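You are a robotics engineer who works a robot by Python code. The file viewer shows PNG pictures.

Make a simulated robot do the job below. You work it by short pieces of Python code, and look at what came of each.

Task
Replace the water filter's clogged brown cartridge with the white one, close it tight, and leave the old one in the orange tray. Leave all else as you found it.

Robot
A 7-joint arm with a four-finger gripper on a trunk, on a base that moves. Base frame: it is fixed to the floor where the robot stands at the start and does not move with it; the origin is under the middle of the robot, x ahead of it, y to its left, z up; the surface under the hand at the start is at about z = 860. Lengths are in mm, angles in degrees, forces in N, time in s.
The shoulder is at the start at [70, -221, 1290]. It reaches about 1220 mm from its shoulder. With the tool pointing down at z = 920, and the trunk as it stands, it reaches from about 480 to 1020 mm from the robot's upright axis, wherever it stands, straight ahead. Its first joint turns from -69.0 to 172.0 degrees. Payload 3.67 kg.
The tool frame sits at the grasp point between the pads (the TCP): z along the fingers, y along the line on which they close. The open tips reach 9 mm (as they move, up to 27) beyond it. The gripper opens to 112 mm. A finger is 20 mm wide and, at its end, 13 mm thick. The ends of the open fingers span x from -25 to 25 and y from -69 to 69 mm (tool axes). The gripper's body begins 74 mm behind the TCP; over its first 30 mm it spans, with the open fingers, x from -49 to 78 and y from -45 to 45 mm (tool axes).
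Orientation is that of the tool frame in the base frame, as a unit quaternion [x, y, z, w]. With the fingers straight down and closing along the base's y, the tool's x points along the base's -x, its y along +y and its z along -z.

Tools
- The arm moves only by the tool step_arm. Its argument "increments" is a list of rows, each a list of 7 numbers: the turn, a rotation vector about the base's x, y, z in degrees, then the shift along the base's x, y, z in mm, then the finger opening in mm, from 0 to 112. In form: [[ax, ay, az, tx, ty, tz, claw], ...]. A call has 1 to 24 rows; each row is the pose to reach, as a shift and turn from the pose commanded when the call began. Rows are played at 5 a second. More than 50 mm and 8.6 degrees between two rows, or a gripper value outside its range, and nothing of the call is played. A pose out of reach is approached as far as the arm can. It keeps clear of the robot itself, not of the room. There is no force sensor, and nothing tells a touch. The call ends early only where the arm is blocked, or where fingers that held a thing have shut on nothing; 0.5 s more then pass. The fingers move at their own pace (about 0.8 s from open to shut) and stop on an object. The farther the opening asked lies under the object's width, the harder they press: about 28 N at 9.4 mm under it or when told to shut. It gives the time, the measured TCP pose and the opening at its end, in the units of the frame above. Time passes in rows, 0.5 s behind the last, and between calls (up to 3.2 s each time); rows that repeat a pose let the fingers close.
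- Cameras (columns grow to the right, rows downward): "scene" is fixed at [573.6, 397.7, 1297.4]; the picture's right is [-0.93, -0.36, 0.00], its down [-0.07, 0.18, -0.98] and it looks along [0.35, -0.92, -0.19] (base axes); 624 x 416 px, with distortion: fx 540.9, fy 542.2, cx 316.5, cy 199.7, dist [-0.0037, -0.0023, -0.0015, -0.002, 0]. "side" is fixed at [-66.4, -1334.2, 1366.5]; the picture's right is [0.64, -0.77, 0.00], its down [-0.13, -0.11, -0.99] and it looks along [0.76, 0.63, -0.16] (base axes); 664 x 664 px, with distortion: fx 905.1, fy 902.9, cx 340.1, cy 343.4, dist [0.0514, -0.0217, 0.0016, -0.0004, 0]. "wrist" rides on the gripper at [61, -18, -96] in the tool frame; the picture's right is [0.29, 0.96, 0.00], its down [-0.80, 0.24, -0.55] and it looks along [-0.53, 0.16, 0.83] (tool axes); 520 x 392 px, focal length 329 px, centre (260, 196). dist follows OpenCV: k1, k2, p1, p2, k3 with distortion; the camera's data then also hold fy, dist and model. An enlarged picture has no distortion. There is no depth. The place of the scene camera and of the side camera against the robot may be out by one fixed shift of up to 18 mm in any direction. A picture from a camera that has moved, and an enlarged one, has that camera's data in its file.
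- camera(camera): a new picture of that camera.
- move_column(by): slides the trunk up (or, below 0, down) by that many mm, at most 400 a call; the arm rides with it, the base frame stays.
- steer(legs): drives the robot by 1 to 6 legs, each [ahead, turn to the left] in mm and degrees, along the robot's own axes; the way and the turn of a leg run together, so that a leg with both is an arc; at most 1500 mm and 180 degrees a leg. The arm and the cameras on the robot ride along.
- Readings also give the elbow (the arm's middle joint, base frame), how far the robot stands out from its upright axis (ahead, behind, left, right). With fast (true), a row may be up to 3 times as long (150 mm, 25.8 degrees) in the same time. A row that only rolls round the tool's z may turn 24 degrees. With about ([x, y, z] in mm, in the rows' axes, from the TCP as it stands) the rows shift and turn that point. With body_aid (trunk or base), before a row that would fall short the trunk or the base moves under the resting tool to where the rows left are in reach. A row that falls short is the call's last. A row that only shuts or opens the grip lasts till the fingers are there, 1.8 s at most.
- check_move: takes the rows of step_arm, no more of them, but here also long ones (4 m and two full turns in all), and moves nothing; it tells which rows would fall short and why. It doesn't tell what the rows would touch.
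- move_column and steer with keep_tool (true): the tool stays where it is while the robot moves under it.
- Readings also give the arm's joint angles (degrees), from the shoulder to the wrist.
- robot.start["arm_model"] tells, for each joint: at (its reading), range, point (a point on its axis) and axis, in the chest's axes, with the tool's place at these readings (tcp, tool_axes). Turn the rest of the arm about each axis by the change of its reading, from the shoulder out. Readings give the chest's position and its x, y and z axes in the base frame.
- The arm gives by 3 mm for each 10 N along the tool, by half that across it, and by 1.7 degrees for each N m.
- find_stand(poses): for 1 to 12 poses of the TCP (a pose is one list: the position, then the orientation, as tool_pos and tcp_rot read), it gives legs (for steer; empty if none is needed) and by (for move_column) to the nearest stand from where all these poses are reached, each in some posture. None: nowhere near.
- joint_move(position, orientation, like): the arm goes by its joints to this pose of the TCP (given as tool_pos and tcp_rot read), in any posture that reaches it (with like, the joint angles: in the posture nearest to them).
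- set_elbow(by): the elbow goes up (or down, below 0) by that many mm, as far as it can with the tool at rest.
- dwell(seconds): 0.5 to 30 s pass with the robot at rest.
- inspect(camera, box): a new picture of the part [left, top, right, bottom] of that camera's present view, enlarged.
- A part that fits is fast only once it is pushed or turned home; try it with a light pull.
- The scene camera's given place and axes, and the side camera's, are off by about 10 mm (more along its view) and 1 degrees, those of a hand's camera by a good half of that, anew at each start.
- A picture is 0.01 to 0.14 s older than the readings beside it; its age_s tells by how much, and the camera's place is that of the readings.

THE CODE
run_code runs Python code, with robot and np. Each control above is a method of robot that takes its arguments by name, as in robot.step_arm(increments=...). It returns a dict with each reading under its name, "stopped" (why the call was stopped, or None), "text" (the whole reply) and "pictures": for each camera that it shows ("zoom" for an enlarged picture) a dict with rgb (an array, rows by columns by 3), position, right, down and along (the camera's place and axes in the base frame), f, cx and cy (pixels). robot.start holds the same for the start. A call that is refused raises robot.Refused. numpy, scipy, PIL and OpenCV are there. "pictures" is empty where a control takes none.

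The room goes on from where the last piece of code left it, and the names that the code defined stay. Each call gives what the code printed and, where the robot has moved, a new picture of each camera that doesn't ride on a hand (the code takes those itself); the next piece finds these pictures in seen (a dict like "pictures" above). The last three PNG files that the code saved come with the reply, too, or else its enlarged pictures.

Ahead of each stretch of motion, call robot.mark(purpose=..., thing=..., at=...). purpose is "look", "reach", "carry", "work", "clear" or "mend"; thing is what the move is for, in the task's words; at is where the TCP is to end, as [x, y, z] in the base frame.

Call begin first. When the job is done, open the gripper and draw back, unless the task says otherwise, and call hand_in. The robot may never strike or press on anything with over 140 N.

Request:
begin()

```text
The code runs in /workdir/runs/start0.
time: 0.0
tool_pos: [482.8, -799.4, 1268.6]
tcp_rot: [0.0, 1.0, 0.0, -0.001]
opening: 111.8
joint angles: [154.7, 18.9, -56.2, 93.9, 13.2, -57.5, -64.8]
elbow: [291.0, -419.3, 1718.2]
trunk travel left (down, up): [-738.0, 102.0]
robot x, y, heading: [-1.2, 2.4, -0.1]
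stands out: [545.0, 280.0, 300.0, 878.0]
chest position: [0.6, -0.1, 1290.1]
chest axes: [[1.0, 0.0, -0.0002], [0.0, 1.0, 0.0007], [0.0002, -0.0007, 1.0]]
at 0 s; pictures: scene, side
```

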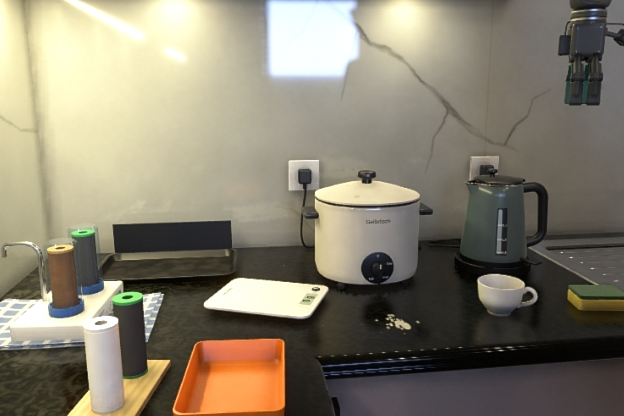

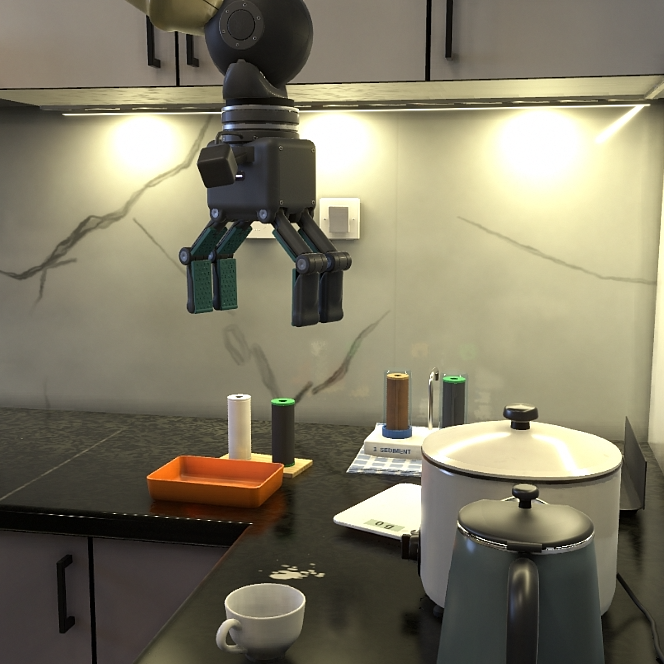

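```python
import numpy as np
from PIL import Image
print(robot.start.keys())
print(robot.start['text'])
print(robot.start['arm_model'])
r=robot.inspect(camera='scene',box=[0,200,180,360])
Image.fromarray(r['pictures']['zoom']['rgb']).save('a.png')
r=robot.inspect(camera='side',box=[340,340,500,500])
Image.fromarray(r['pictures']['zoom']['rgb']).save('b.png')
print({k:v for k,v in r['pictures']['zoom'].items() if k!='rgb'})
r=robot.camera(camera='wrist')
Image.fromarray(r['pictures']['wrist']['rgb']).save('c.png')
print({k:v for k,v in r['pictures']['wrist'].items() if k!='rgb'})
```

```text
dict_keys(['stopped', 'text', 'time', 'tool_pos', 'tcp_rot', 'opening', 'joint angles', 'elbow', 'trunk travel left (down, up)', 'robot x, y, heading', 'stands out', 'chest position', 'chest axes', 'pictures', 'arm_model'])
time: 0.0
tool_pos: [482.8, -799.4, 1268.6]
tcp_rot: [0.0, 1.0, 0.0, -0.001]
opening: 111.8
joint angles: [154.7, 18.9, -56.2, 93.9, 13.2, -57.5, -64.8]
elbow: [291.0, -419.3, 1718.2]
trunk travel left (down, up): [-738.0, 102.0]
robot x, y, heading: [-1.2, 2.4, -0.1]
stands out: [545.0, 280.0, 300.0, 878.0]
chest position: [0.6, -0.1, 1290.1]
chest axes: [[1.0, 0.0, -0.0002], [0.0, 1.0, 0.0007], [0.0002, -0.0007, 1.0]]
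{'at': [154.72, 18.87, -56.24, 93.85, 13.19, -57.53, -64.77], 'range': [[-66.0, 170.0], [-23.0, 147.0], [-147.0, 147.0], [2.0, 144.0], [-164.0, 164.0], [-115.0, 115.0], [-172.0, 172.0]], 'point': [[69.8, -135.3, 0.2], [69.8, -220.6, 0.2], [132.8, -271.0, 133.8], [294.0, -417.2, 427.8], [364.9, -548.2, 375.5], [482.4, -797.5, 200.4], [482.4, -797.5, 145.4]], 'axis': [[0.0, -1.0, 0.0007], [0.9043, -0.0003, -0.4268], [0.4039, -0.3228, 0.856], [0.8285, 0.5257, -0.1927], [0.3598, -0.7636, -0.5362], [-0.9046, -0.4263, 0.0001], [0.0002, -0.0007, -1.0]], 'slides': [False, False, False, False, False, False, False], 'tcp': [482.4, -797.6, -21.1], 'tool_axes': [[-1.0, 0.0, -0.0002], [0.0, 1.0, -0.0007], [0.0002, -0.0007, -1.0]]}
{'position': array([  -66.4, -1334.2,  1366.5]), 'right': array([ 0.6427, -0.7661,  0.    ]), 'down': array([-0.1253, -0.1051, -0.9865]), 'along': array([ 0.7558,  0.634 , -0.1636]), 'f': 3753.8, 'cx': 0.9, 'cy': 14.3, 'age_s': 0.086}
{'position': array([ 422.2, -818.3, 1364.7]), 'right': array([-2.885e-01,  9.575e-01,  5.000e-04]), 'down': array([0.7972, 0.2399, 0.5541]), 'along': array([ 0.5304,  0.1602, -0.8325]), 'f': 329.0, 'cx': 260.0, 'cy': 196.0, 'age_s': 0.085}
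at 0 s; pictures: a.png, b.png, c.png
```

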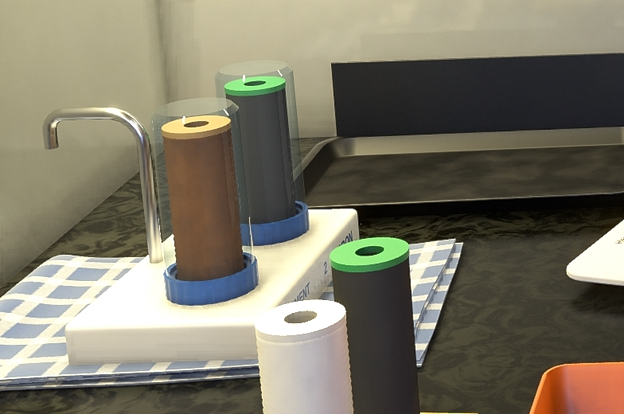

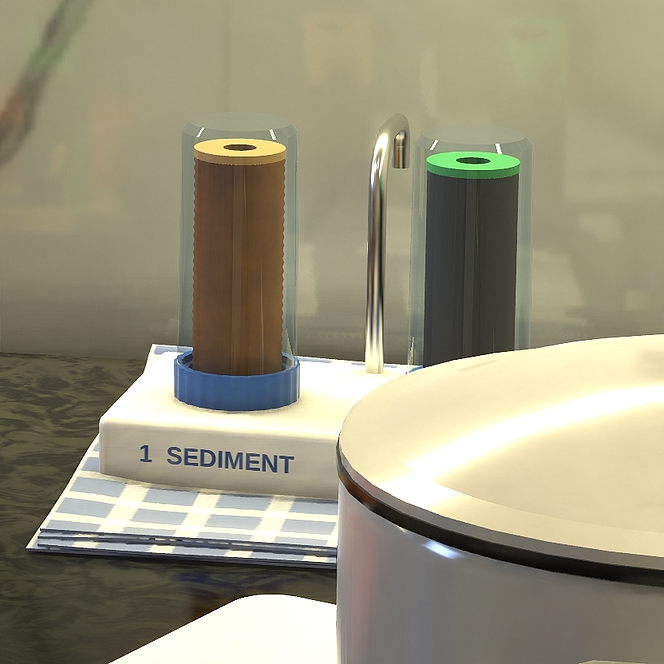

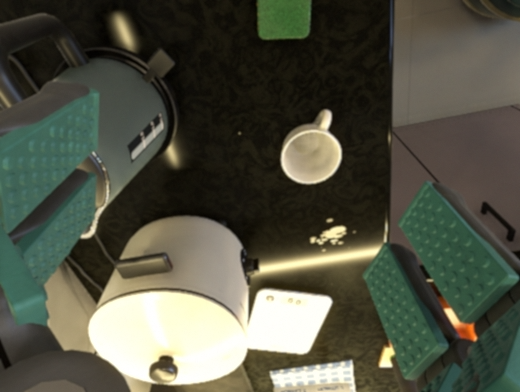

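```python
import cv2
Z={}
def zoom(cam,box,name):
    r=robot.inspect(camera=cam,box=box)
    p=r['pictures']['zoom']; Z[name]=p
    Image.fromarray(p['rgb']).save(name+'.png')
    return p
zoom('scene',[15,220,135,330],'s1')
zoom('side',[370,355,470,465],'d1')
zoom('scene',[50,280,190,416],'s2')
for k in Z: print(k,Z[k]['rgb'].shape,{a:b for a,b in Z[k].items() if a!='rgb'})
```

```text
s1 (414, 624, 3) {'position': array([ 573.6,  397.7, 1297.4]), 'right': array([-0.933 , -0.3599,  0.    ]), 'down': array([-0.0682,  0.1769, -0.9819]), 'along': array([ 0.3533, -0.9161, -0.1896]), 'f': 2034.9, 'cx': 1219.4, 'cy': -76.5, 'age_s': 0.073}
d1 (664, 664, 3) {'position': array([  -66.4, -1334.2,  1366.5]), 'right': array([ 0.6427, -0.7661,  0.    ]), 'down': array([-0.1253, -0.1051, -0.9865]), 'along': array([ 0.7558,  0.634 , -0.1636]), 'f': 5458.0, 'cx': -149.6, 'cy': -70.1, 'age_s': 0.086}
s2 (414, 624, 3) {'position': array([ 573.6,  397.7, 1297.4]), 'right': array([-0.933 , -0.3599,  0.    ]), 'down': array([-0.0682,  0.1769, -0.9819]), 'along': array([ 0.3533, -0.9161, -0.1896]), 'f': 1643.1, 'cx': 908.5, 'cy': -243.6, 'age_s': 0.073}
at 0 s; pictures: s1.png, d1.png, s2.png
```

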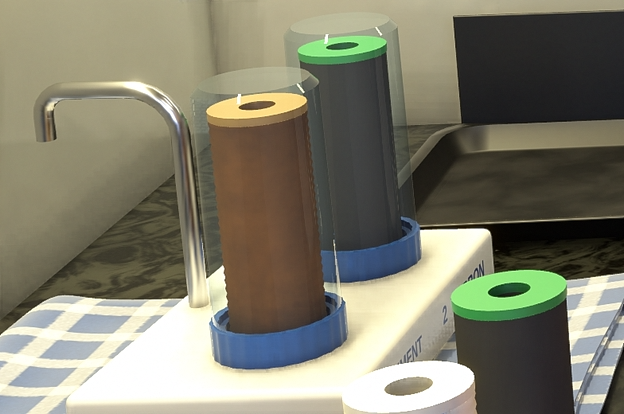

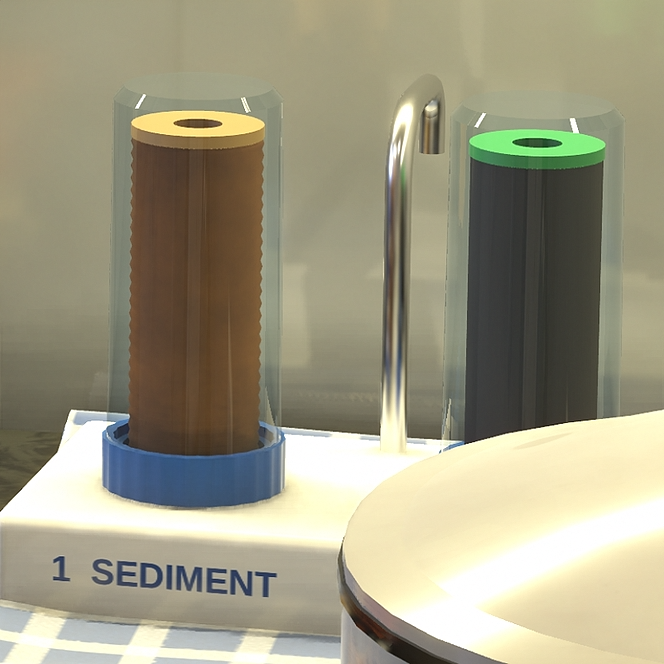

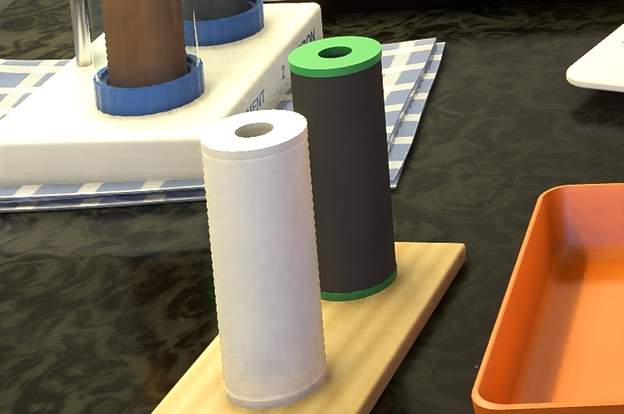

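```python
zoom('side',[205,380,325,490],'d2')
zoom('side',[135,400,305,530],'d3')
zoom('scene',[150,300,330,416],'s3')
```

```text
at 0 s; pictures: d2.png, d3.png, s3.png
```

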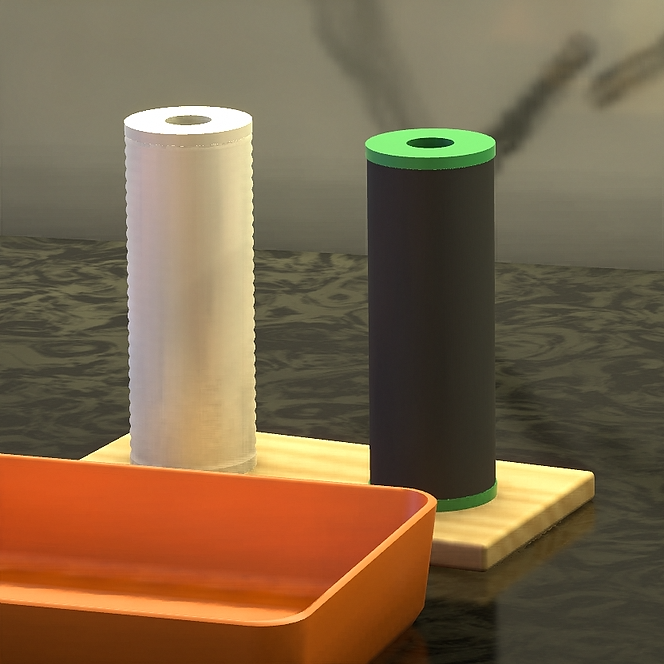

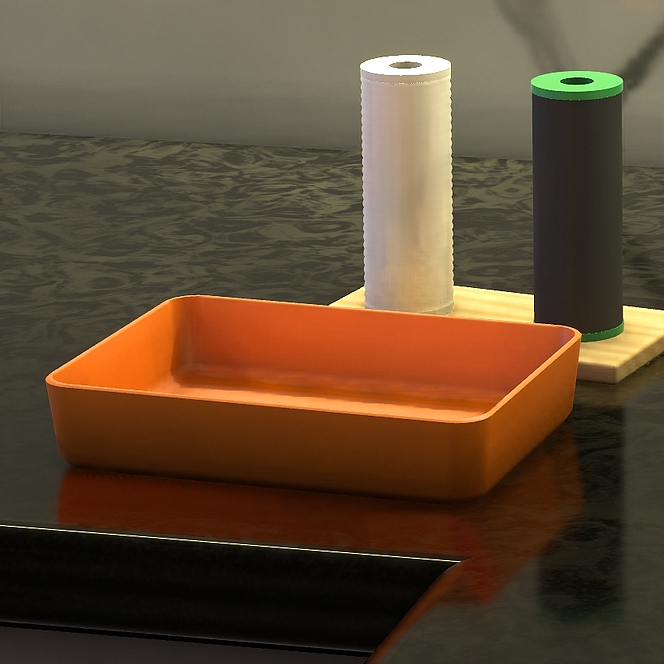

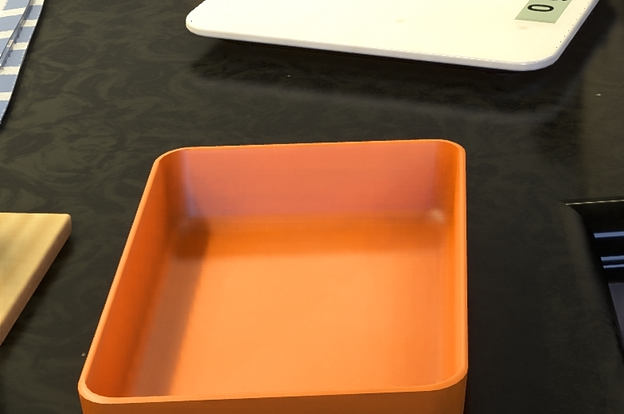

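```python
np.set_printoptions(precision=1,suppress=True)
def ray(p,u,v):
    if 'dist' in p and p.get('dist') is not None:
        K=np.array([[p['f'],0,p['cx']],[0,p.get('fy',p['f']),p['cy']],[0,0,1]])
        x,y=cv2.undistortPoints(np.array([[[u,v]]],float),K,np.array(p['dist'],float))[0,0]
    else:
        x=(u-p['cx'])/p['f'];y=(v-p['cy'])/p['f']
    d=np.array(p['along'])+x*np.array(p['right'])+y*np.array(p['down'])
    return np.array(p['position'],float),d/np.linalg.norm(d)
def tri(*rs):
    A=np.zeros((3,3));b=np.zeros(3)
    for o,d in rs:
        M=np.eye(3)-np.outer(d,d);A+=M;b+=M@o
    X=np.linalg.solve(A,b)
    return X,[round(float(np.linalg.norm(np.cross(X-o,d))),1) for o,d in rs]
def onz(p,u,v,z):
    o,d=ray(p,u,v);return o+d*(z-o[2])/d[2]
def proj(p,X):
    d=np.array(X,float)-p['position']
    x=d@p['right']/(d@p['along']);y=d@p['down']/(d@p['along'])
    return np.array([p['cx']+p['f']*x,p['cy']+p.get('fy',p['f'])*y])
def T(a,ua,b,ub): return tri(ray(Z[a],*ua),ray(Z[b],*ub))
print('brown top',T('s1',(257,105),'d1',(198,123)))
print('green in top',T('s1',(342,46),'d1',(538,143)))
print('white top',T('s2',(254,129.5),'d2',(189,120)))
print('green spare top',T('s2',(335,52),'d2',(431,142)))
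print('spout',T('s1',(46,140),'d1',(432,152)))
print('dome top',T('s1',(255,79),'d1',(198,85)))
print('tray corners')
print(T('s3',(168,152),'d3',(577,329)),T('s3',(461,143),'d3',(480,420)),T('s3',(84,396),'d3',(180,296)),T('s3',(462,383),'d3',(49,382)))
print('counter corner',T('s3',(567,203),'d3',(461,562)))
print({k:v for k,v in robot.start['pictures']['scene'].items() if k!='rgb'})
```

```text
brown top (array([1334.3, -308.1, 1022.7]), [6.9, 6.9])
green in top (array([1379.7, -408.7, 1022.8]), [7.4, 7.4])
white top (array([1081.2, -128.1,  996.1]), [5.4, 5.4])
green spare top (array([1109.3, -213.8,  996.6]), [5.7, 5.7])
spout (array([1473.5, -305.6,  990.7]), [7.0, 7.0])
dome top (array([1334. , -308. , 1035.4]), [7.0, 7.0])
tray corners
(array([1035.2, -283.4,  906.6]), [5.3, 5.3]) (array([ 914.9, -342.9,  906.7]), [4.0, 4.0]) (array([ 956.1, -108.3,  905.6]), [4.7, 4.7]) (array([ 834.4, -167.1,  905.3]), [3.2, 3.2])
counter corner (array([ 873.3, -374.9,  867.3]), [5.7, 5.7])
{'position': array([ 573.6,  397.7, 1297.4]), 'right': array([-0.9, -0.4,  0. ]), 'down': array([-0.1,  0.2, -1. ]), 'along': array([ 0.4, -0.9, -0.2]), 'f': 540.9, 'cx': 316.5, 'cy': 199.7, 'fy': 542.2, 'dist': array([-0., -0., -0., -0.,  0.]), 'model': 'radial', 'age_s': 0.073}
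at 0 s; pictures: none, as the robot has not moved
```

```python
S=robot.start['pictures']['scene'];D=robot.start['pictures']['side']
W0=robot.camera(camera='wrist')['pictures']['wrist']
print('side edges')
for uv in [(0,505),(125,514),(251,524),(200,587),(140,660)]: print(uv,onz(D,*uv,862))
print('scene edges')
for uv in [(317,357),(470,346),(620,336),(333,410)]: print(uv,onz(S,*uv,862))
print('wrist')
for uv in [(391,5),(390,120),(388,240)]: print(uv,onz(W0,*uv,860))
print('wall base side')
for uv in [(0,408),(200,418),(380,426),(600,440),(650,444)]: print(uv,onz(D,*uv,862))
print('wall base scene')
for uv in [(0,298),(45,262),(270,247),(600,233)]: print(uv,onz(S,*uv,862))
zoom('side',[0,0,664,664],'dfull')
zoom('side',[140,60,400,340],'dg')
zoom('scene',[520,0,624,120],'sg')
```

```text
side edges
(0, 505) [670.7   8.8 862. ]
(125, 514) [ 772.8 -184.1  862. ]
(251, 524) [ 868.9 -370.3  862. ]
(200, 587) [ 668.2 -481.3  862. ]
(140, 660) [ 503.4 -571.3  862. ]
scene edges
(317, 357) [ 878.4 -395.4  862. ]
(470, 346) [ 639.6 -530.3  862. ]
(620, 336) [ 384.1 -670.   862. ]
(333, 410) [ 800.7 -256.4  862. ]
wrist
(391, 5) [ 401.5 -642.4  860. ]
(390, 120) [ 544.3 -564.4  860. ]
(388, 240) [ 771.5 -442.3  860. ]
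wall base side
(0, 408) [1029.9  637.4  862. ]
(200, 418) [1264.8  197.8  862. ]
(380, 426) [1469.7 -159.9  862. ]
(600, 440) [1673.8 -575.4  862. ]
(650, 444) [1711.3 -664.9  862. ]
wall base scene
(0, 298) [1621.5 -399.   862. ]
(45, 262) [1742.8 -631.1  862. ]
(270, 247) [1249.8 -977.9  862. ]
(600, 233) [  326.5 -1504.6   862. ]
at 0 s; pictures: dfull.png, dg.png, sg.png
```

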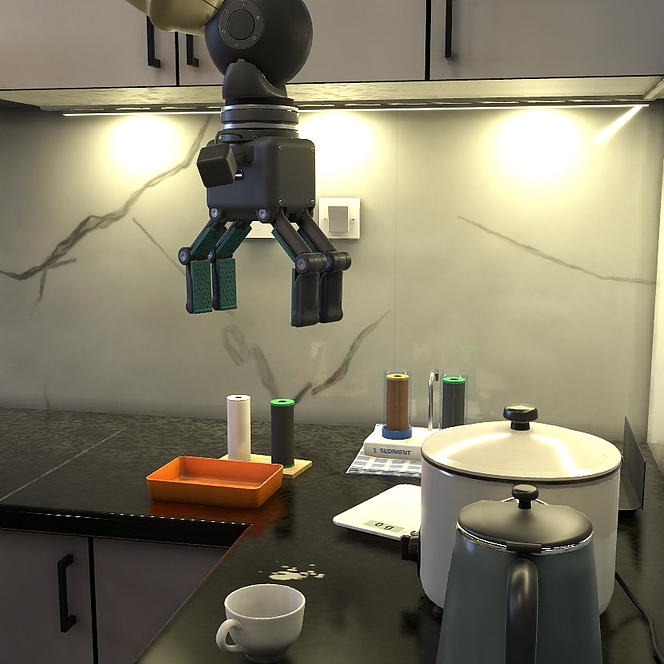

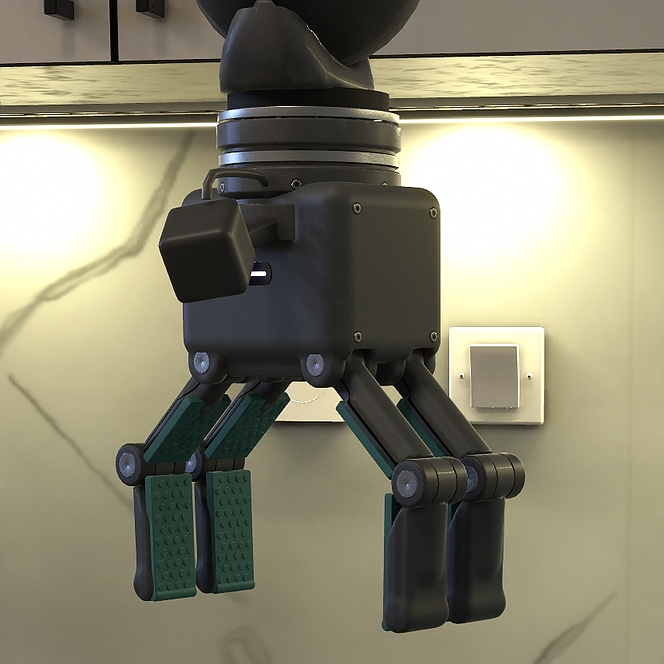

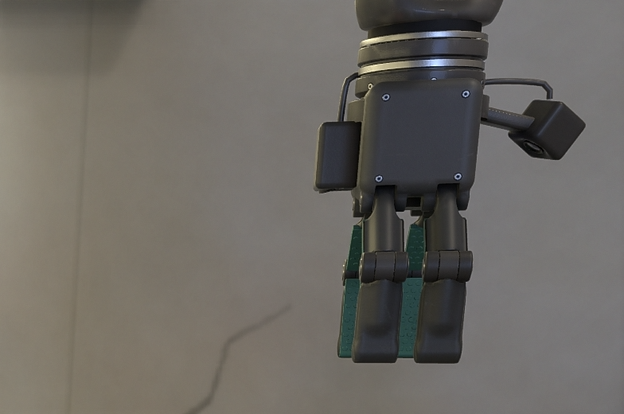

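```python
zoom('side',[480,0,664,184],'dc')
zoom('wrist',[340,0,520,140],'wb')
zoom('scene',[0,0,624,416],'sfull')
print(onz(W0,492,12,0),onz(W0,492,12,100))
from scipy.spatial.transform import Rotation as R
def qdown(yaw): return (R.from_euler('z',yaw,degrees=True)*R.from_quat([0,1,0,0])).as_quat()
poses=[list(p)+list(qdown(28)) for p in [(1334,-308,1010),(1334,-308,1180),(1081,-128,980),(935,-225,980),(935,-225,1150)]]
print(robot.find_stand(poses=[[float(a) for a in p] for p in poses])['text'])
print('cooker knob',tri(ray(S,367,173),ray(D,520,409)))
print('kettle knob',tri(ray(S,492,170),ray(D,525,488)))
print('cup',tri(ray(S,501,281),ray(D,265,600),ray(W0,311,156)))
```

```text
[280.1  19.6   0. ] [290.5 -41.8 100. ]
legs: [[0.0, -11.3], [382.4, 0.0], [0.0, 41.3]]
by: 0.0
cooker knob (array([ 909.9, -806.1, 1112.3]), [8.0, 8.0])
kettle knob (array([ 640.4, -960.4, 1113.1]), [7.9, 7.9])
cup (array([ 599. , -681.5,  935.2]), [2.5, 10.3, 9.1])
at 0 s; pictures: scene, side, dc.png, wb.png, sfull.png
```

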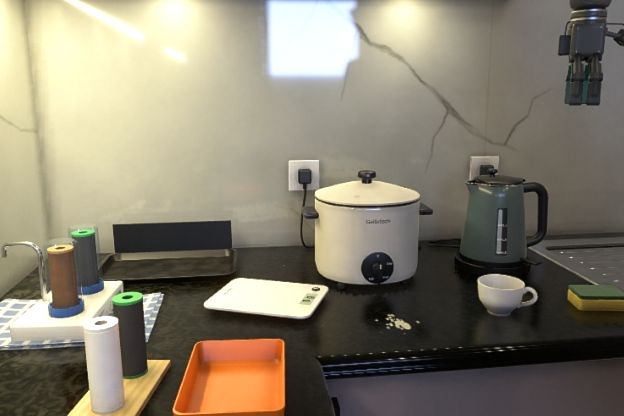

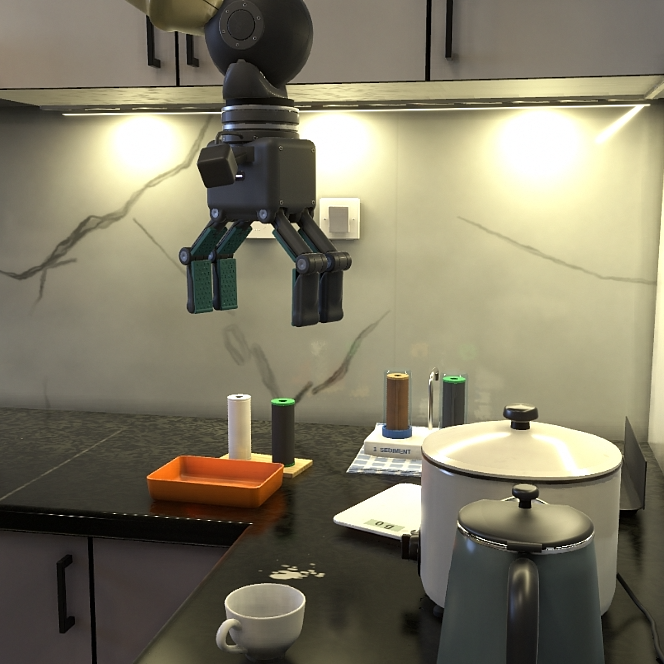

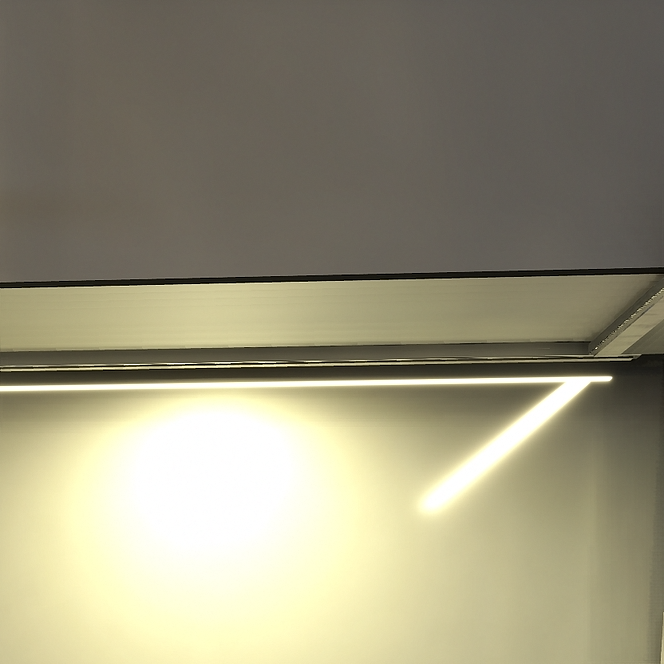

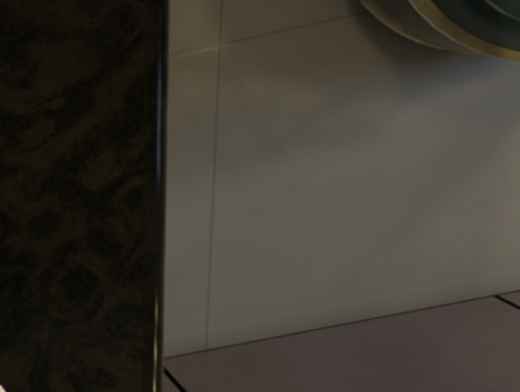

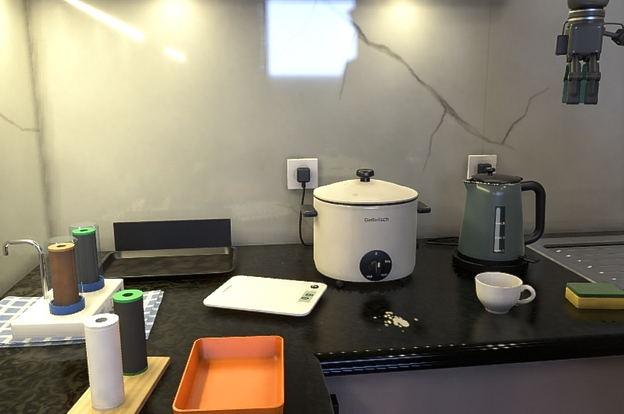

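```python
for z in (50,150,250,350):
    print(z,[ (onz(Z['wb'],*uv,z)[:2], round(np.linalg.norm(onz(Z['wb'],*uv,z)[:2]))) for uv in [(360,0),(400,35),(445,50),(410,0),(450,38),(518,58)]])
th=np.radians(28.2);E1=np.array([np.cos(th),np.sin(th),0]);E2=np.array([-np.sin(th),np.cos(th),0])
def uv(X): return np.array([X@E1,X@E2,X[2]])
def onu(p,a,b,u):
    o,d=ray(p,a,b);return o+d*(u-o@E1)/(d@E1)
print('junction',uv(onu(Z['dc'],300,362,1220)),uv(onu(Z['dc'],300,346,1200)))
for u in (800,850,880,900): print(u,uv(onu(Z['dc'],300,282,u)))
print('low cab door', [uv(onu(Z['wb'],a,b,620)) for a,b in [(165,358),(518,292)]])
AM=robot.start['arm_model']
def fk(q):
    pts=[np.array(p,float) for p in AM['point']];ax=[np.array(a,float)/np.linalg.norm(a) for a in AM['axis']]
    Rm=np.eye(3);t=np.zeros(3);out=[]
    for i in range(7):
        out.append(Rm@pts[i]+t)
        Ri=R.from_rotvec(ax[i]*np.radians(q[i]-AM['at'][i])).as_matrix()
        t=t+Rm@(pts[i]-Ri@pts[i]);Rm=Rm@Ri
    return Rm@np.array(AM['tcp'])+t,Rm@np.array(AM['tool_axes']).T,out
for n,X in dict(brown=(1334,-308,1022),white=(1081,-128,996),green=(1109,-214,996),tray=(935,-225,906),cook=(910,-806,1112),kettle=(640,-960,1113),stand=(375,-75,0),hand=(483,-799,1268)).items(): print(n,uv(np.array(X,float)))
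```

```text
50 [(array([ 283.7, -131. ]), 312), (array([301.6, -59.9]), 308), (array([299.4,   5. ]), 299), (array([266. , -72.2]), 276), (array([286.4,   2.2]), 286), (array([280.3,  99.5]), 297)]
150 [(array([ 294.3, -183.2]), 347), (array([ 310.8, -117.6]), 332), (array([308.7, -57.6]), 314), (array([ 277.9, -128.9]), 306), (array([296.7, -60.2]), 303), (array([291.1,  29.7]), 293)]
250 [(array([ 304.8, -235.5]), 385), (array([ 320. , -175.2]), 365), (array([ 318.1, -120.2]), 340), (array([ 289.8, -185.7]), 344), (array([ 307. , -122.6]), 331), (array([301.9, -40.1]), 305)]
350 [(array([ 315.3, -287.8]), 427), (array([ 329.2, -232.9]), 403), (array([ 327.4, -182.8]), 375), (array([ 301.7, -242.4]), 387), (array([ 317.4, -185. ]), 367), (array([ 312.7, -109.9]), 331)]
junction [ 1220.  -1197.   1547.7] [ 1200.  -1196.1  1554.2]
800 [  800.  -1184.1  1541. ]
850 [  850.  -1185.5  1546.9]
880 [  880.  -1186.3  1550.4]
900 [  900.  -1186.8  1552.7]
low cab door [array([ 620. , -471.5,   42.1]), array([620. ,  32.9,  38. ])]
brown [1030.1 -901.8 1022. ]
white [ 892.2 -623.6  996. ]
green [ 876.2 -712.7  996. ]
tray [ 717.7 -640.1  906. ]
cook [  421.1 -1140.4  1112. ]
kettle [  110.4 -1148.5  1113. ]
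stand [ 295.  -243.3    0. ]
hand [  48.1 -932.4 1268. ]
at 0 s; pictures: none, as the robot has not moved
```

```python
def simlegs(legs,hand):
    x=np.array([-1.2,2.4]);h=0;tr=[]
    for d,t in legs:
        for i in range(40):
            h+=np.radians(t)/80;x=x+d/40*np.array([np.cos(h),np.sin(h)]);h+=np.radians(t)/80
            Rm=np.array([[np.cos(h),-np.sin(h)],[np.sin(h),np.cos(h)]])
            tr.append(np.r_[uv(np.r_[x,0])[:2],uv(np.r_[x+Rm@hand,0])[:2]])
    sh=x+Rm@np.array([70,-221])
    tr=np.array(tr)
    print(legs,'end',x,np.degrees(h),'uv',tr[-1],'hand minv',tr[tr[:,3].argmin()],'dist',np.linalg.norm(sh-[1334,-308]),np.linalg.norm(sh-[935,-225]))
for legs in ([[0,-25],[364,0],[0,53]],[[140,-48],[240,70]],[[170,-45],[200,65]],[[150,-40],[220,60]]): simlegs(legs,np.array([680,-260]))
CUR=dict(p=np.array(robot.start['tool_pos'],float),yaw=0.0,g=111.8)
def yawof(q):
    M=R.from_quat(q).as_matrix();return np.degrees(np.arctan2(-M[1,0],-M[0,0]))
print(robot.check_move(increments=[[0,0,-70,197,539,40,80]])['text'])
```

```text
[[0, -25], [364, 0], [0, 53]] end [ 328.7 -151.4] 28.00000000000003 uv [ 218.1 -288.8  897.2 -551.2] hand minv [ 218.1 -288.8  417.3 -989. ] dist 839.7637734751405 449.581573069539
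[[140, -48], [240, 70]] end [ 342.6 -103.6] 21.99999999999999 uv [ 253.  -253.2  900.9 -585.1] hand minv [ 109.5 -165.   262.4 -876.8] dist 844.1273919748043 448.40794230948455
[[170, -45], [200, 65]] end [ 336.8 -102. ] 19.999999999999936 uv [ 248.6 -249.1  884.6 -603.4] hand minv [ 126.  -170.7  278.9 -882.5] dist 856.1067204349864 460.8366836732575
[[150, -40], [220, 60]] end [343.8 -84.3] 19.999999999999943 uv [ 263.1 -236.8  899.1 -591.1] hand minv [ 121.6 -150.3  302.4 -855.5] dist 849.7638843653692 451.8839666451032
every row is in reach
at 0 s; pictures: scene, side
```

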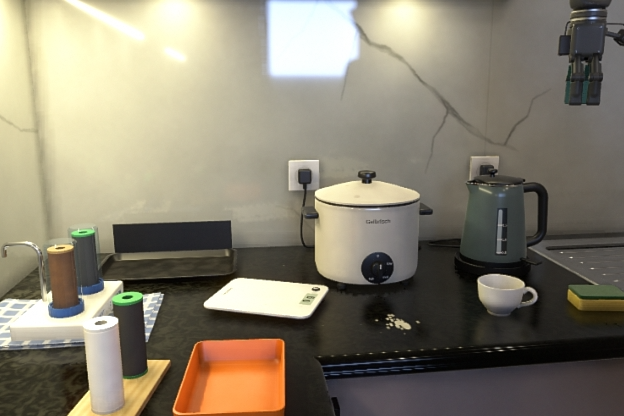

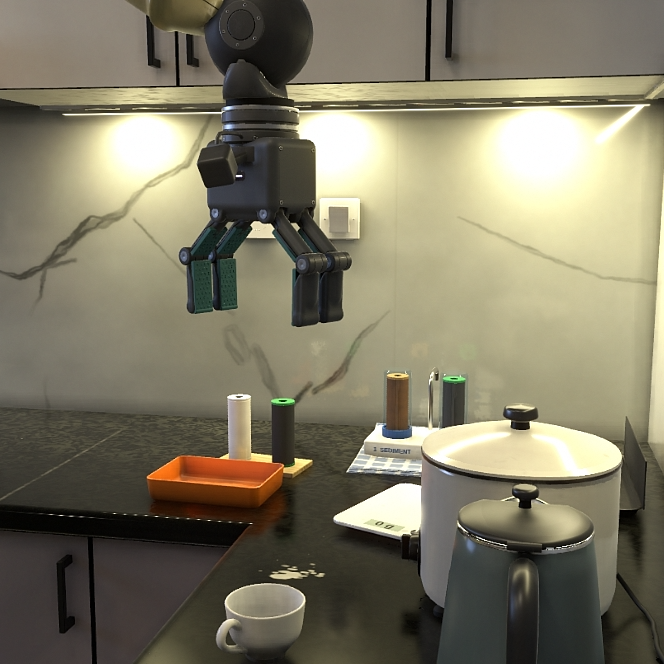

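```python
def show(r):
    print({k:r[k] for k in ('stopped','time','tool_pos','tcp_rot','opening','joint angles','elbow','robot x, y, heading','chest position')},'yaw',round(yawof(r['tcp_rot']),1))
def sync(r):
    CUR['p']=np.array(r['tool_pos'],float);y=yawof(r['tcp_rot']);CUR['yaw']+= (y-CUR['yaw']+180)%360-180
def line(p,yaw=None,g=None,step=45,astep=8,n=None):
    p=np.array(p,float);yaw=CUR['yaw'] if yaw is None else yaw;g=CUR['g'] if g is None else g
    d=p-CUR['p'];a=yaw-CUR['yaw']
    n=n or max(1,int(np.ceil(max(np.linalg.norm(d)/step,abs(a)/astep))))
    return [(CUR['p']+d*i/n,CUR['yaw']+a*i/n,g) for i in range(1,n+1)]
def torows(path): return [[0,0,float(y-CUR['yaw'])]+[float(a) for a in (np.array(p)-CUR['p'])]+[float(g)] for p,y,g in path]
LOG=[]
def play(path):
    for k in range(0,len(path),24):
        seg=path[k:k+24]
        r=robot.step_arm(increments=torows(seg))
        CUR.update(p=np.array(seg[-1][0],float),yaw=seg[-1][1],g=seg[-1][2]);LOG.append(r)
        if r['stopped']: print('STOPPED',r['text']);break
    show(r);return r
robot.mark(purpose='reach',thing="the water filter's housing",at=[990,-91,1180])
r=robot.move_column(by=-120);show(r);sync(r)
r=play(line([620,-250,1180],-72,112))
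print(r['pictures'].keys())
```

```text
{'stopped': None, 'time': 2.0, 'tool_pos': [482.4, -799.1, 1148.2], 'tcp_rot': [0.0, 1.0, 0.001, -0.001], 'opening': 111.8, 'joint angles': [154.8, 18.9, -56.2, 93.9, 13.1, -57.6, -64.7], 'elbow': [293.9, -419.9, 1599.2], 'robot x, y, heading': [-1.2, 2.4, -0.1], 'chest position': [-0.0, -0.5, 1169.8]} yaw 0.0
{'stopped': None, 'time': 5.5, 'tool_pos': [617.4, -247.3, 1181.8], 'tcp_rot': [0.588, 0.809, -0.001, 0.001], 'opening': 111.8, 'joint angles': [165.4, -14.5, -13.8, 115.6, 20.8, -55.0, 49.5], 'elbow': [228.3, -100.0, 1649.8], 'robot x, y, heading': [-1.2, 2.4, -0.1], 'chest position': [-0.0, -0.5, 1169.9]} yaw -72.0
dict_keys([])
at 6 s; pictures: scene, side
```

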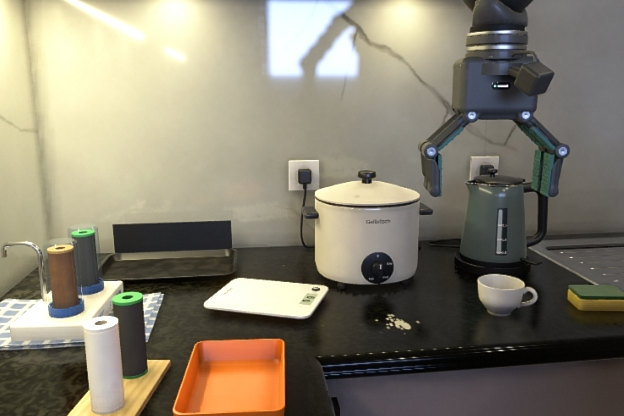

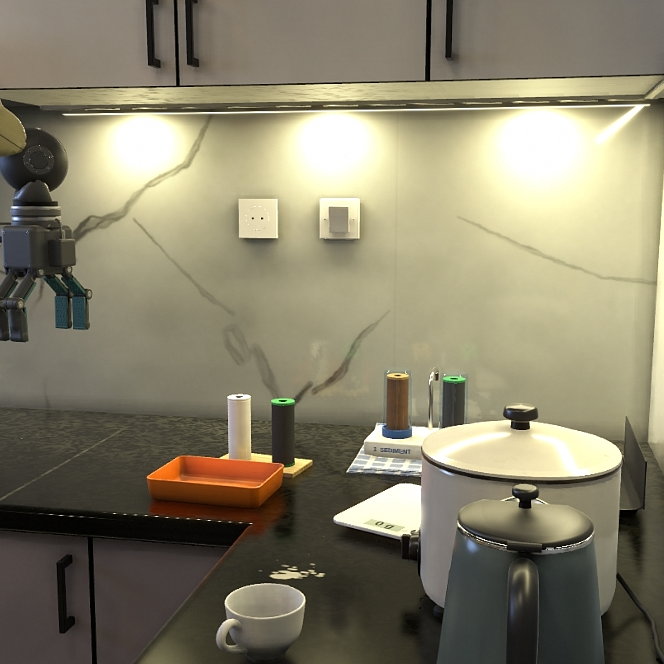

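```python
POSE={}
def snap(cam,name,box=None,save=True):
    r=robot.inspect(camera=cam,box=[int(b) for b in box]) if box is not None else robot.camera(camera=cam)
    p=r['pictures']['zoom' if box is not None else cam];Z[name]=p
    POSE[name]=(np.array(r['tool_pos']),np.array(r['tcp_rot']),r['opening']) if 'tool_pos' in r else None
    if save: Image.fromarray(p['rgb']).save(name+'.png')
    return p
snap('scene','sg1',[400,20,600,220],False);snap('side','dg1',[0,200,150,350],False);snap('wrist','w1')
r=robot.steer(legs=[[130,-52],[235,76]]);show(r);sync(r);print(r['text'])
snap('wrist','w2');print(POSE)
```

```text
{'stopped': None, 'time': 12.2, 'tool_pos': [991.8, -92.8, 1182.6], 'tcp_rot': [0.411, 0.911, -0.001, 0.0], 'opening': 111.8, 'joint angles': [166.1, -12.0, -12.0, 115.5, 17.5, -54.3, 52.4], 'elbow': [581.0, -128.1, 1654.9], 'robot x, y, heading': [324.9, -107.4, 23.3], 'chest position': [325.6, -110.9, 1169.7]} yaw -48.6
time: 12.2
tool_pos: [991.8, -92.8, 1182.6]
tcp_rot: [0.411, 0.911, -0.001, 0.0]
opening: 111.8
joint angles: [166.1, -12.0, -12.0, 115.5, 17.5, -54.3, 52.4]
elbow: [581.0, -128.1, 1654.9]
trunk travel left (down, up): [-618.0, 222.0]
robot x, y, heading: [324.9, -107.4, 23.3]
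stands out: [699.0, 280.0, 300.0, 307.0]
chest position: [325.6, -110.9, 1169.7]
chest axes: [[0.9183, 0.3958, -0.0005], [-0.3958, 0.9183, 0.0001], [0.0005, 0.0001, 1.0]]
{'sg1': None, 'dg1': None, 'w1': None, 'w2': None}
at 12 s; pictures: scene, side, w1.png, w2.png
```

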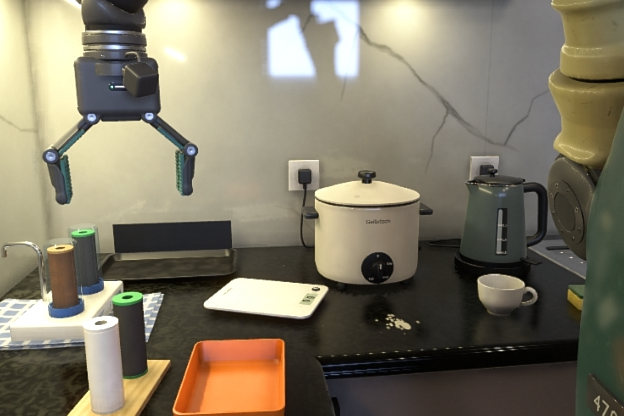

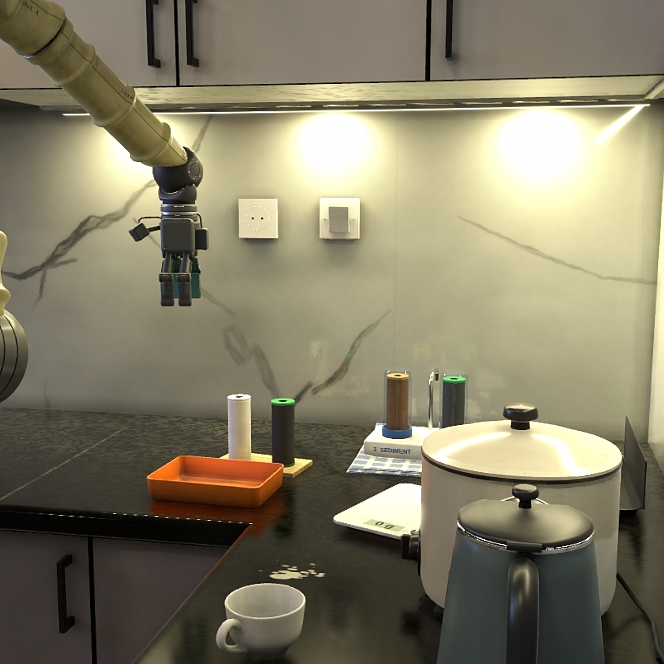

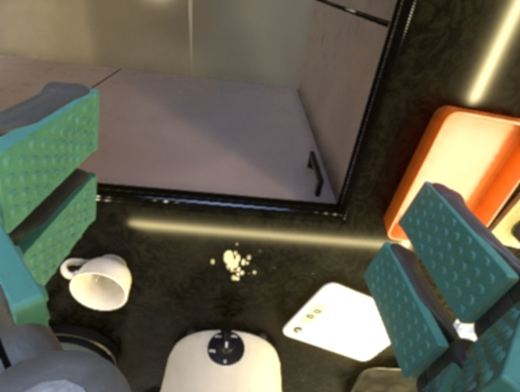

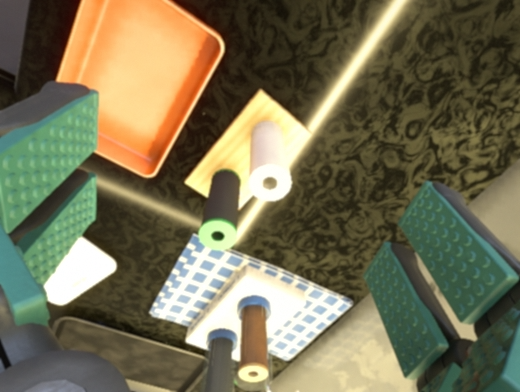

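```python
POSE={'g0':(np.array(robot.start['tool_pos']),np.array(robot.start['tcp_rot'])),'g1':(np.array(LOG[-1]['tool_pos']),np.array(LOG[-1]['tcp_rot'])),'g2':(np.array(r['tool_pos']),np.array(r['tcp_rot']))}
snap('wrist','w2a',[170,140,330,260]);snap('wrist','w2b',[160,262,332,392])
snap('scene','sg2',[20,40,220,220],False);snap('side','dg2',[115,190,240,315],False)
im=np.zeros((664+414,664*2,3),np.uint8)
im[:664,:664]=Z['dg1']['rgb'];im[:664,664:]=Z['dg2']['rgb'];im[664:,:624]=Z['sg1']['rgb'];im[664:,664:664+624]=Z['sg2']['rgb']
Image.fromarray(im).save('m.png')
```

```text
at 12 s; pictures: w2a.png, w2b.png, m.png
```

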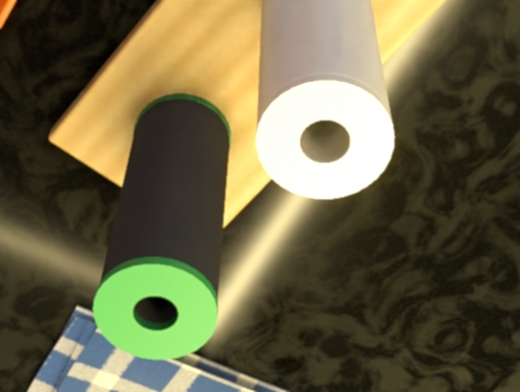

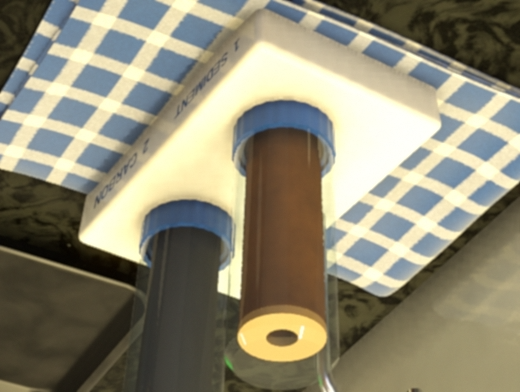

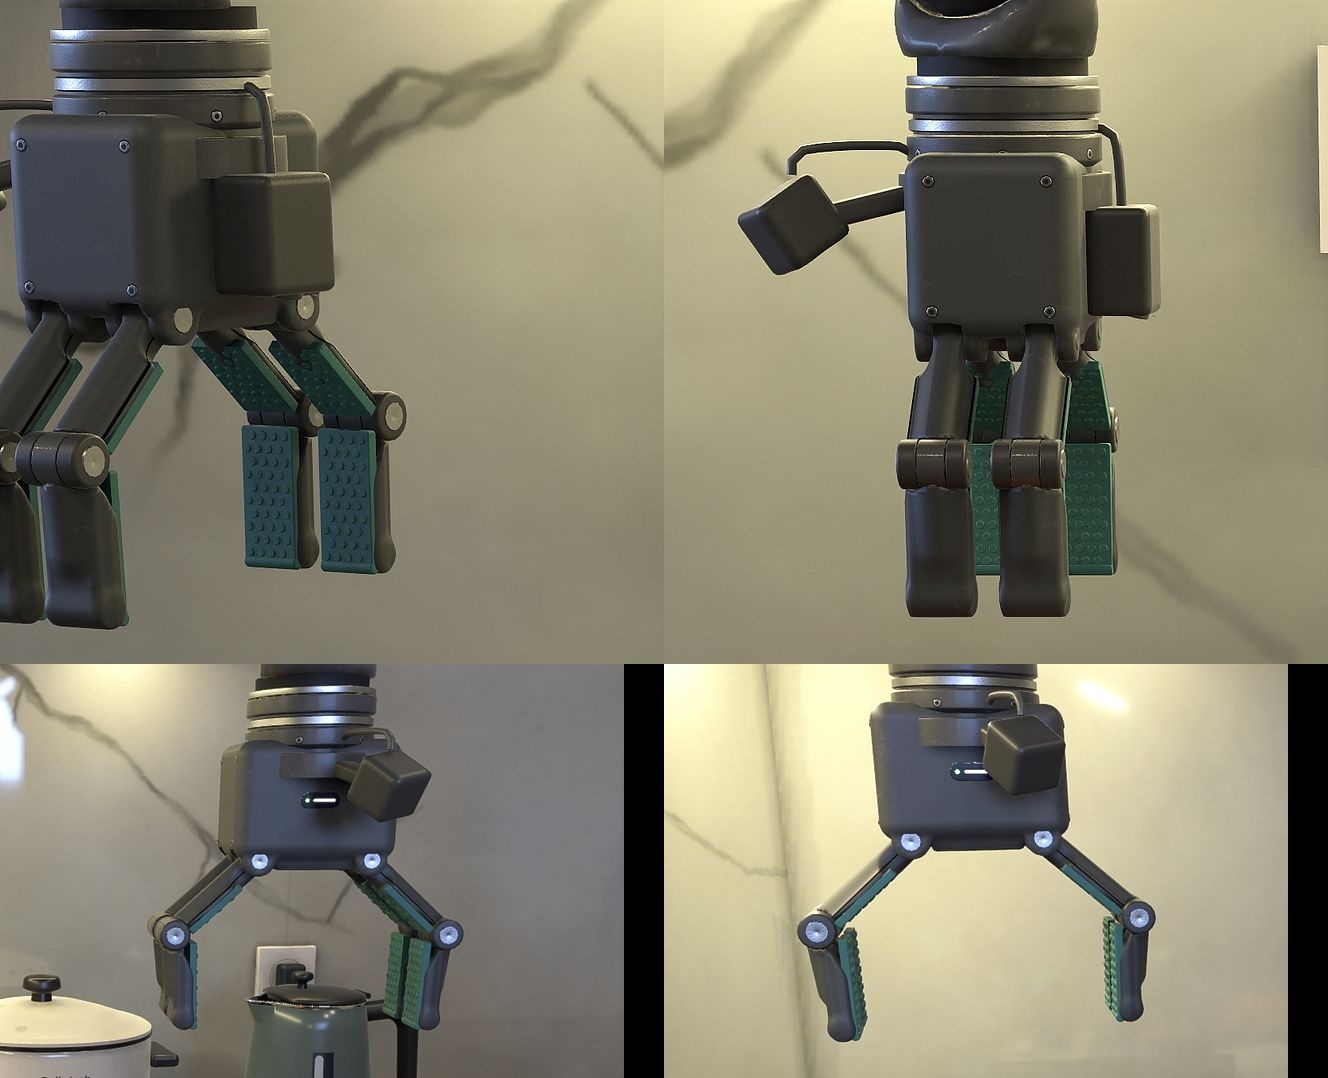

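```python
from scipy.optimize import least_squares
GO=[('dg','g0','B',1,1,201,363),('dg','g0','B',1,-1,315,364),('dg','g0','K',1,1,127,464),('dg','g0','K',1,-1,405,484),
('dg','g0','T',1,-1,357,208),('dg','g0','T',-1,-1,434,212),('dg','g0','U',1,-1,358,337),('dg','g0','U',-1,-1,434,337),
('sg','g0','T',-1,1,386,97),('sg','g0','T',1,1,466,94),('sg','g0','U',-1,1,379,179),('sg','g0','U',1,1,458,176),
('dg1','g1','T',1,-1,21,145),('dg1','g1','T',-1,-1,124,146),('dg1','g1','U',1,-1,28,287),('dg1','g1','U',-1,-1,131,290),
('dg1','g1','B',-1,-1,183,320),('dg1','g1','B',-1,1,305,307),('dg1','g1','K',-1,-1,94,461),('dg1','g1','K',-1,1,395,414),
('sg1','g1','B',1,1,260,197),('sg1','g1','B',1,-1,372,196),('sg1','g1','K',1,1,175,272),('sg1','g1','K',1,-1,448,271),
('dg2','g2','T',1,-1,264,181),('dg2','g2','T',-1,-1,382,181),('dg2','g2','U',1,-1,268,312),('dg2','g2','U',-1,-1,385,312),
('sg2','g2','B',1,1,247,177),('sg2','g2','B',1,-1,379,174),('sg2','g2','K',1,1,152,268),('sg2','g2','K',1,-1,475,252)]
FO=[('s1','brown',257,105),('d1','brown',198,123),('w2b','brown',282,337.5),('s1','gin',342,46),('d1','gin',538,143),
('s2','white',254,129.5),('d2','white',189,120),('w2a','white',325,141),('s2','green',335,52),('d2','green',431,142),('w2a','green',156,313),
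('s1','spout',46,140),('d1','spout',432,152)]
WP={'w2a':'g2','w2b':'g2','w2':'g2'}
def camof(n): return {'s':0,'d':1,'w':2}[n[0]]
def corr(p,c,off=0):
    M=np.array([p['right'],p['down'],p['along']]).T
    M2=M@R.from_rotvec(np.radians(c[3:])).as_matrix()
    q=dict(p);q.update(position=p['position']+M@c[:3]+off,right=M2[:,0],down=M2[:,1],along=M2[:,2]);return q
def BA():
    global CC,PT,GP,PO
    fn=sorted({f[1] for f in FO});pn=sorted(POSE)
    X0=[tri(*[ray(Z[f[0]],f[2],f[3]) for f in FO if f[1]==n])[0] for n in fn]
    x0=np.r_[np.zeros(18),[27,30,-72, 27,75,-35, 19,45,-125, 19,45,-85],np.zeros(3*len(pn)),np.ravel(X0)]
    def unpack(x): return x[:18].reshape(3,6),dict(zip('BKTU',x[18:30].reshape(4,3))),dict(zip(pn,x[30:30+3*len(pn)].reshape(-1,3))),dict(zip(fn,x[30+3*len(pn):].reshape(-1,3)))
    def res(x):
        C,G,O,P=unpack(x);e=[]
        for im,g,k,sx,sy,u,v in GO:
            X=POSE[g][0]+O[g]+R.from_quat(POSE[g][1]).apply(G[k]*[sx,sy,1])
            e+=list((proj(corr(Z[im],C[camof(im)]),X)-[u,v])/1.2)
        for im,n,u,v in FO:
            e+=list((proj(corr(Z[im],C[camof(im)],O[WP[im]] if im in WP else 0),P[n])-[u,v])/1.2)
        e+=list((C[:2]/[12,12,15,.8,.8,.8]).ravel())+list(C[2]/[4,4,5,.5,.5,.5])
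        for g in pn: e+=list(O[g]/(2.0 if g in('g0','g1') else 1.0))
        return np.array(e)
    s=least_squares(res,x0);CC,GP,PO,PT=unpack(s.x)
    cov=np.linalg.inv(s.jac.T@s.jac);sd=unpack(np.sqrt(np.diag(cov)))
    print('rms',np.sqrt(np.mean(s.fun**2)),'max',abs(s.fun).max());print(CC,GP,PO);
    for n in fn: print(n,PT[n],sd[3][n])
BA()
def C(n): return corr(Z[n],CC[camof(n)])
```

```text
rms 0.3342159262139542 max 1.1655048123922898
[[-4.   0.4 17.5 -0.3  0.1  0.3]
 [ 9.1 -1.8 -3.6  0.2  0.1 -0.2]
 [ 3.8 -2.3 -2.5  0.2  0.2  0.3]] {'B': array([ 26.1,  28. , -86.6]), 'K': array([ 26.3,  69.2, -48.9]), 'T': array([  19.1,   41.4, -138.2]), 'U': array([ 19. ,  41.6, -96. ])} {'dg2': array([-0., -0., -0.]), 'g0': array([ 0.3, -0.5, -0.6]), 'g1': array([0.4, 0.3, 0.4]), 'g2': array([-0.2,  0.2,  0.1]), 'sg2': array([-0.,  0., -0.]), 'w2a': array([-0.,  0.,  0.]), 'w2b': array([-0., -0., -0.])}
brown [1339.6 -318.2 1024.2] [2.2 1.6 5.2]
gin [1385.  -418.9 1024. ] [2.5 1.8 5.2]
green [1115.5 -222.4  998. ] [1.4 1.3 5.1]
spout [1478.5 -316.3  992.9] [2.9 1.8 5.3]
white [1087.1 -137.1  997.8] [1.3 1.3 5.2]
at 12 s; pictures: none, as the robot has not moved
```

```python
for k in ('dg2','sg2','w2a','w2b'): POSE.pop(k)
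def snap(cam,name,box=None,save=True):
    r=robot.inspect(camera=cam,box=[int(b) for b in box]) if box is not None else robot.camera(camera=cam)
    p=r['pictures']['zoom' if box is not None else cam];Z[name]=p
    if save: Image.fromarray(p['rgb']).save(name+'.png')
    return p
def TC(a,ua,b,ub): return tri(ray(C(a),*ua),ray(C(b),*ub))
for g,im in (('g2','dg2'),('g0','dg'),('g1','dg1')):
    print(proj(C(im),POSE[g][0]+R.from_quat(POSE[g][1]).apply([15,-62,9])))
print('dome top',TC('s1',(255,79),'d1',(198,85)))
print('tray',TC('s3',(168,152),'d3',(577,329)),TC('s3',(461,143),'d3',(480,420)),TC('s3',(84,396),'d3',(180,296)),TC('s3',(462,383),'d3',(49,382)))
print('counter corner',TC('s3',(567,203),'d3',(461,562)))
print('board corner',TC('s3',(70,214),'d3',(615,365)),TC('w2a',(49,136),'d3',(615,365)))
for z in (1037,1024,920,915,905,900): print(z,proj(C('d1'),[1339.6,-318.2,z]))
print(robot.check_move(increments=[[0,0,-106,348,-225,-95,80],[0,0,-106,348,-225,-170,80],[0,0,0,348,-225,-170,80],[0,0,100,348,-225,-170,80],[0,0,200,348,-225,-170,80],[0,0,200,348,-225,-20,80]])['text'])
```

```text
[279.9 639.9]
[410.5 650.6]
[ 10.  647.9]
dome top (array([1339.2, -318.4, 1036.8]), [0.1, 0.1])
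tray (array([1042.4, -290.7,  907.5]), [0.2, 0.2]) (array([ 923. , -348.7,  906.9]), [1.2, 1.2]) (array([ 963.2, -115.6,  907.4]), [0.4, 0.4]) (array([ 842.5, -172.5,  906.5]), [0.7, 0.7])
counter corner (array([ 881.9, -380. ,  867.2]), [0.7, 0.7])
board corner (array([1085.4, -273.7,  877.3]), [0.0, 0.0]) (array([1085.3, -273.8,  877.4]), [0.0, 0.0])
1037 [198.6  84.2]
1024 [198.  123.7]
920 [193.6 436. ]
915 [193.4 450.9]
905 [193.  480.6]
900 [192.8 495.4]
every row is in reach
at 12 s; pictures: scene, side
```

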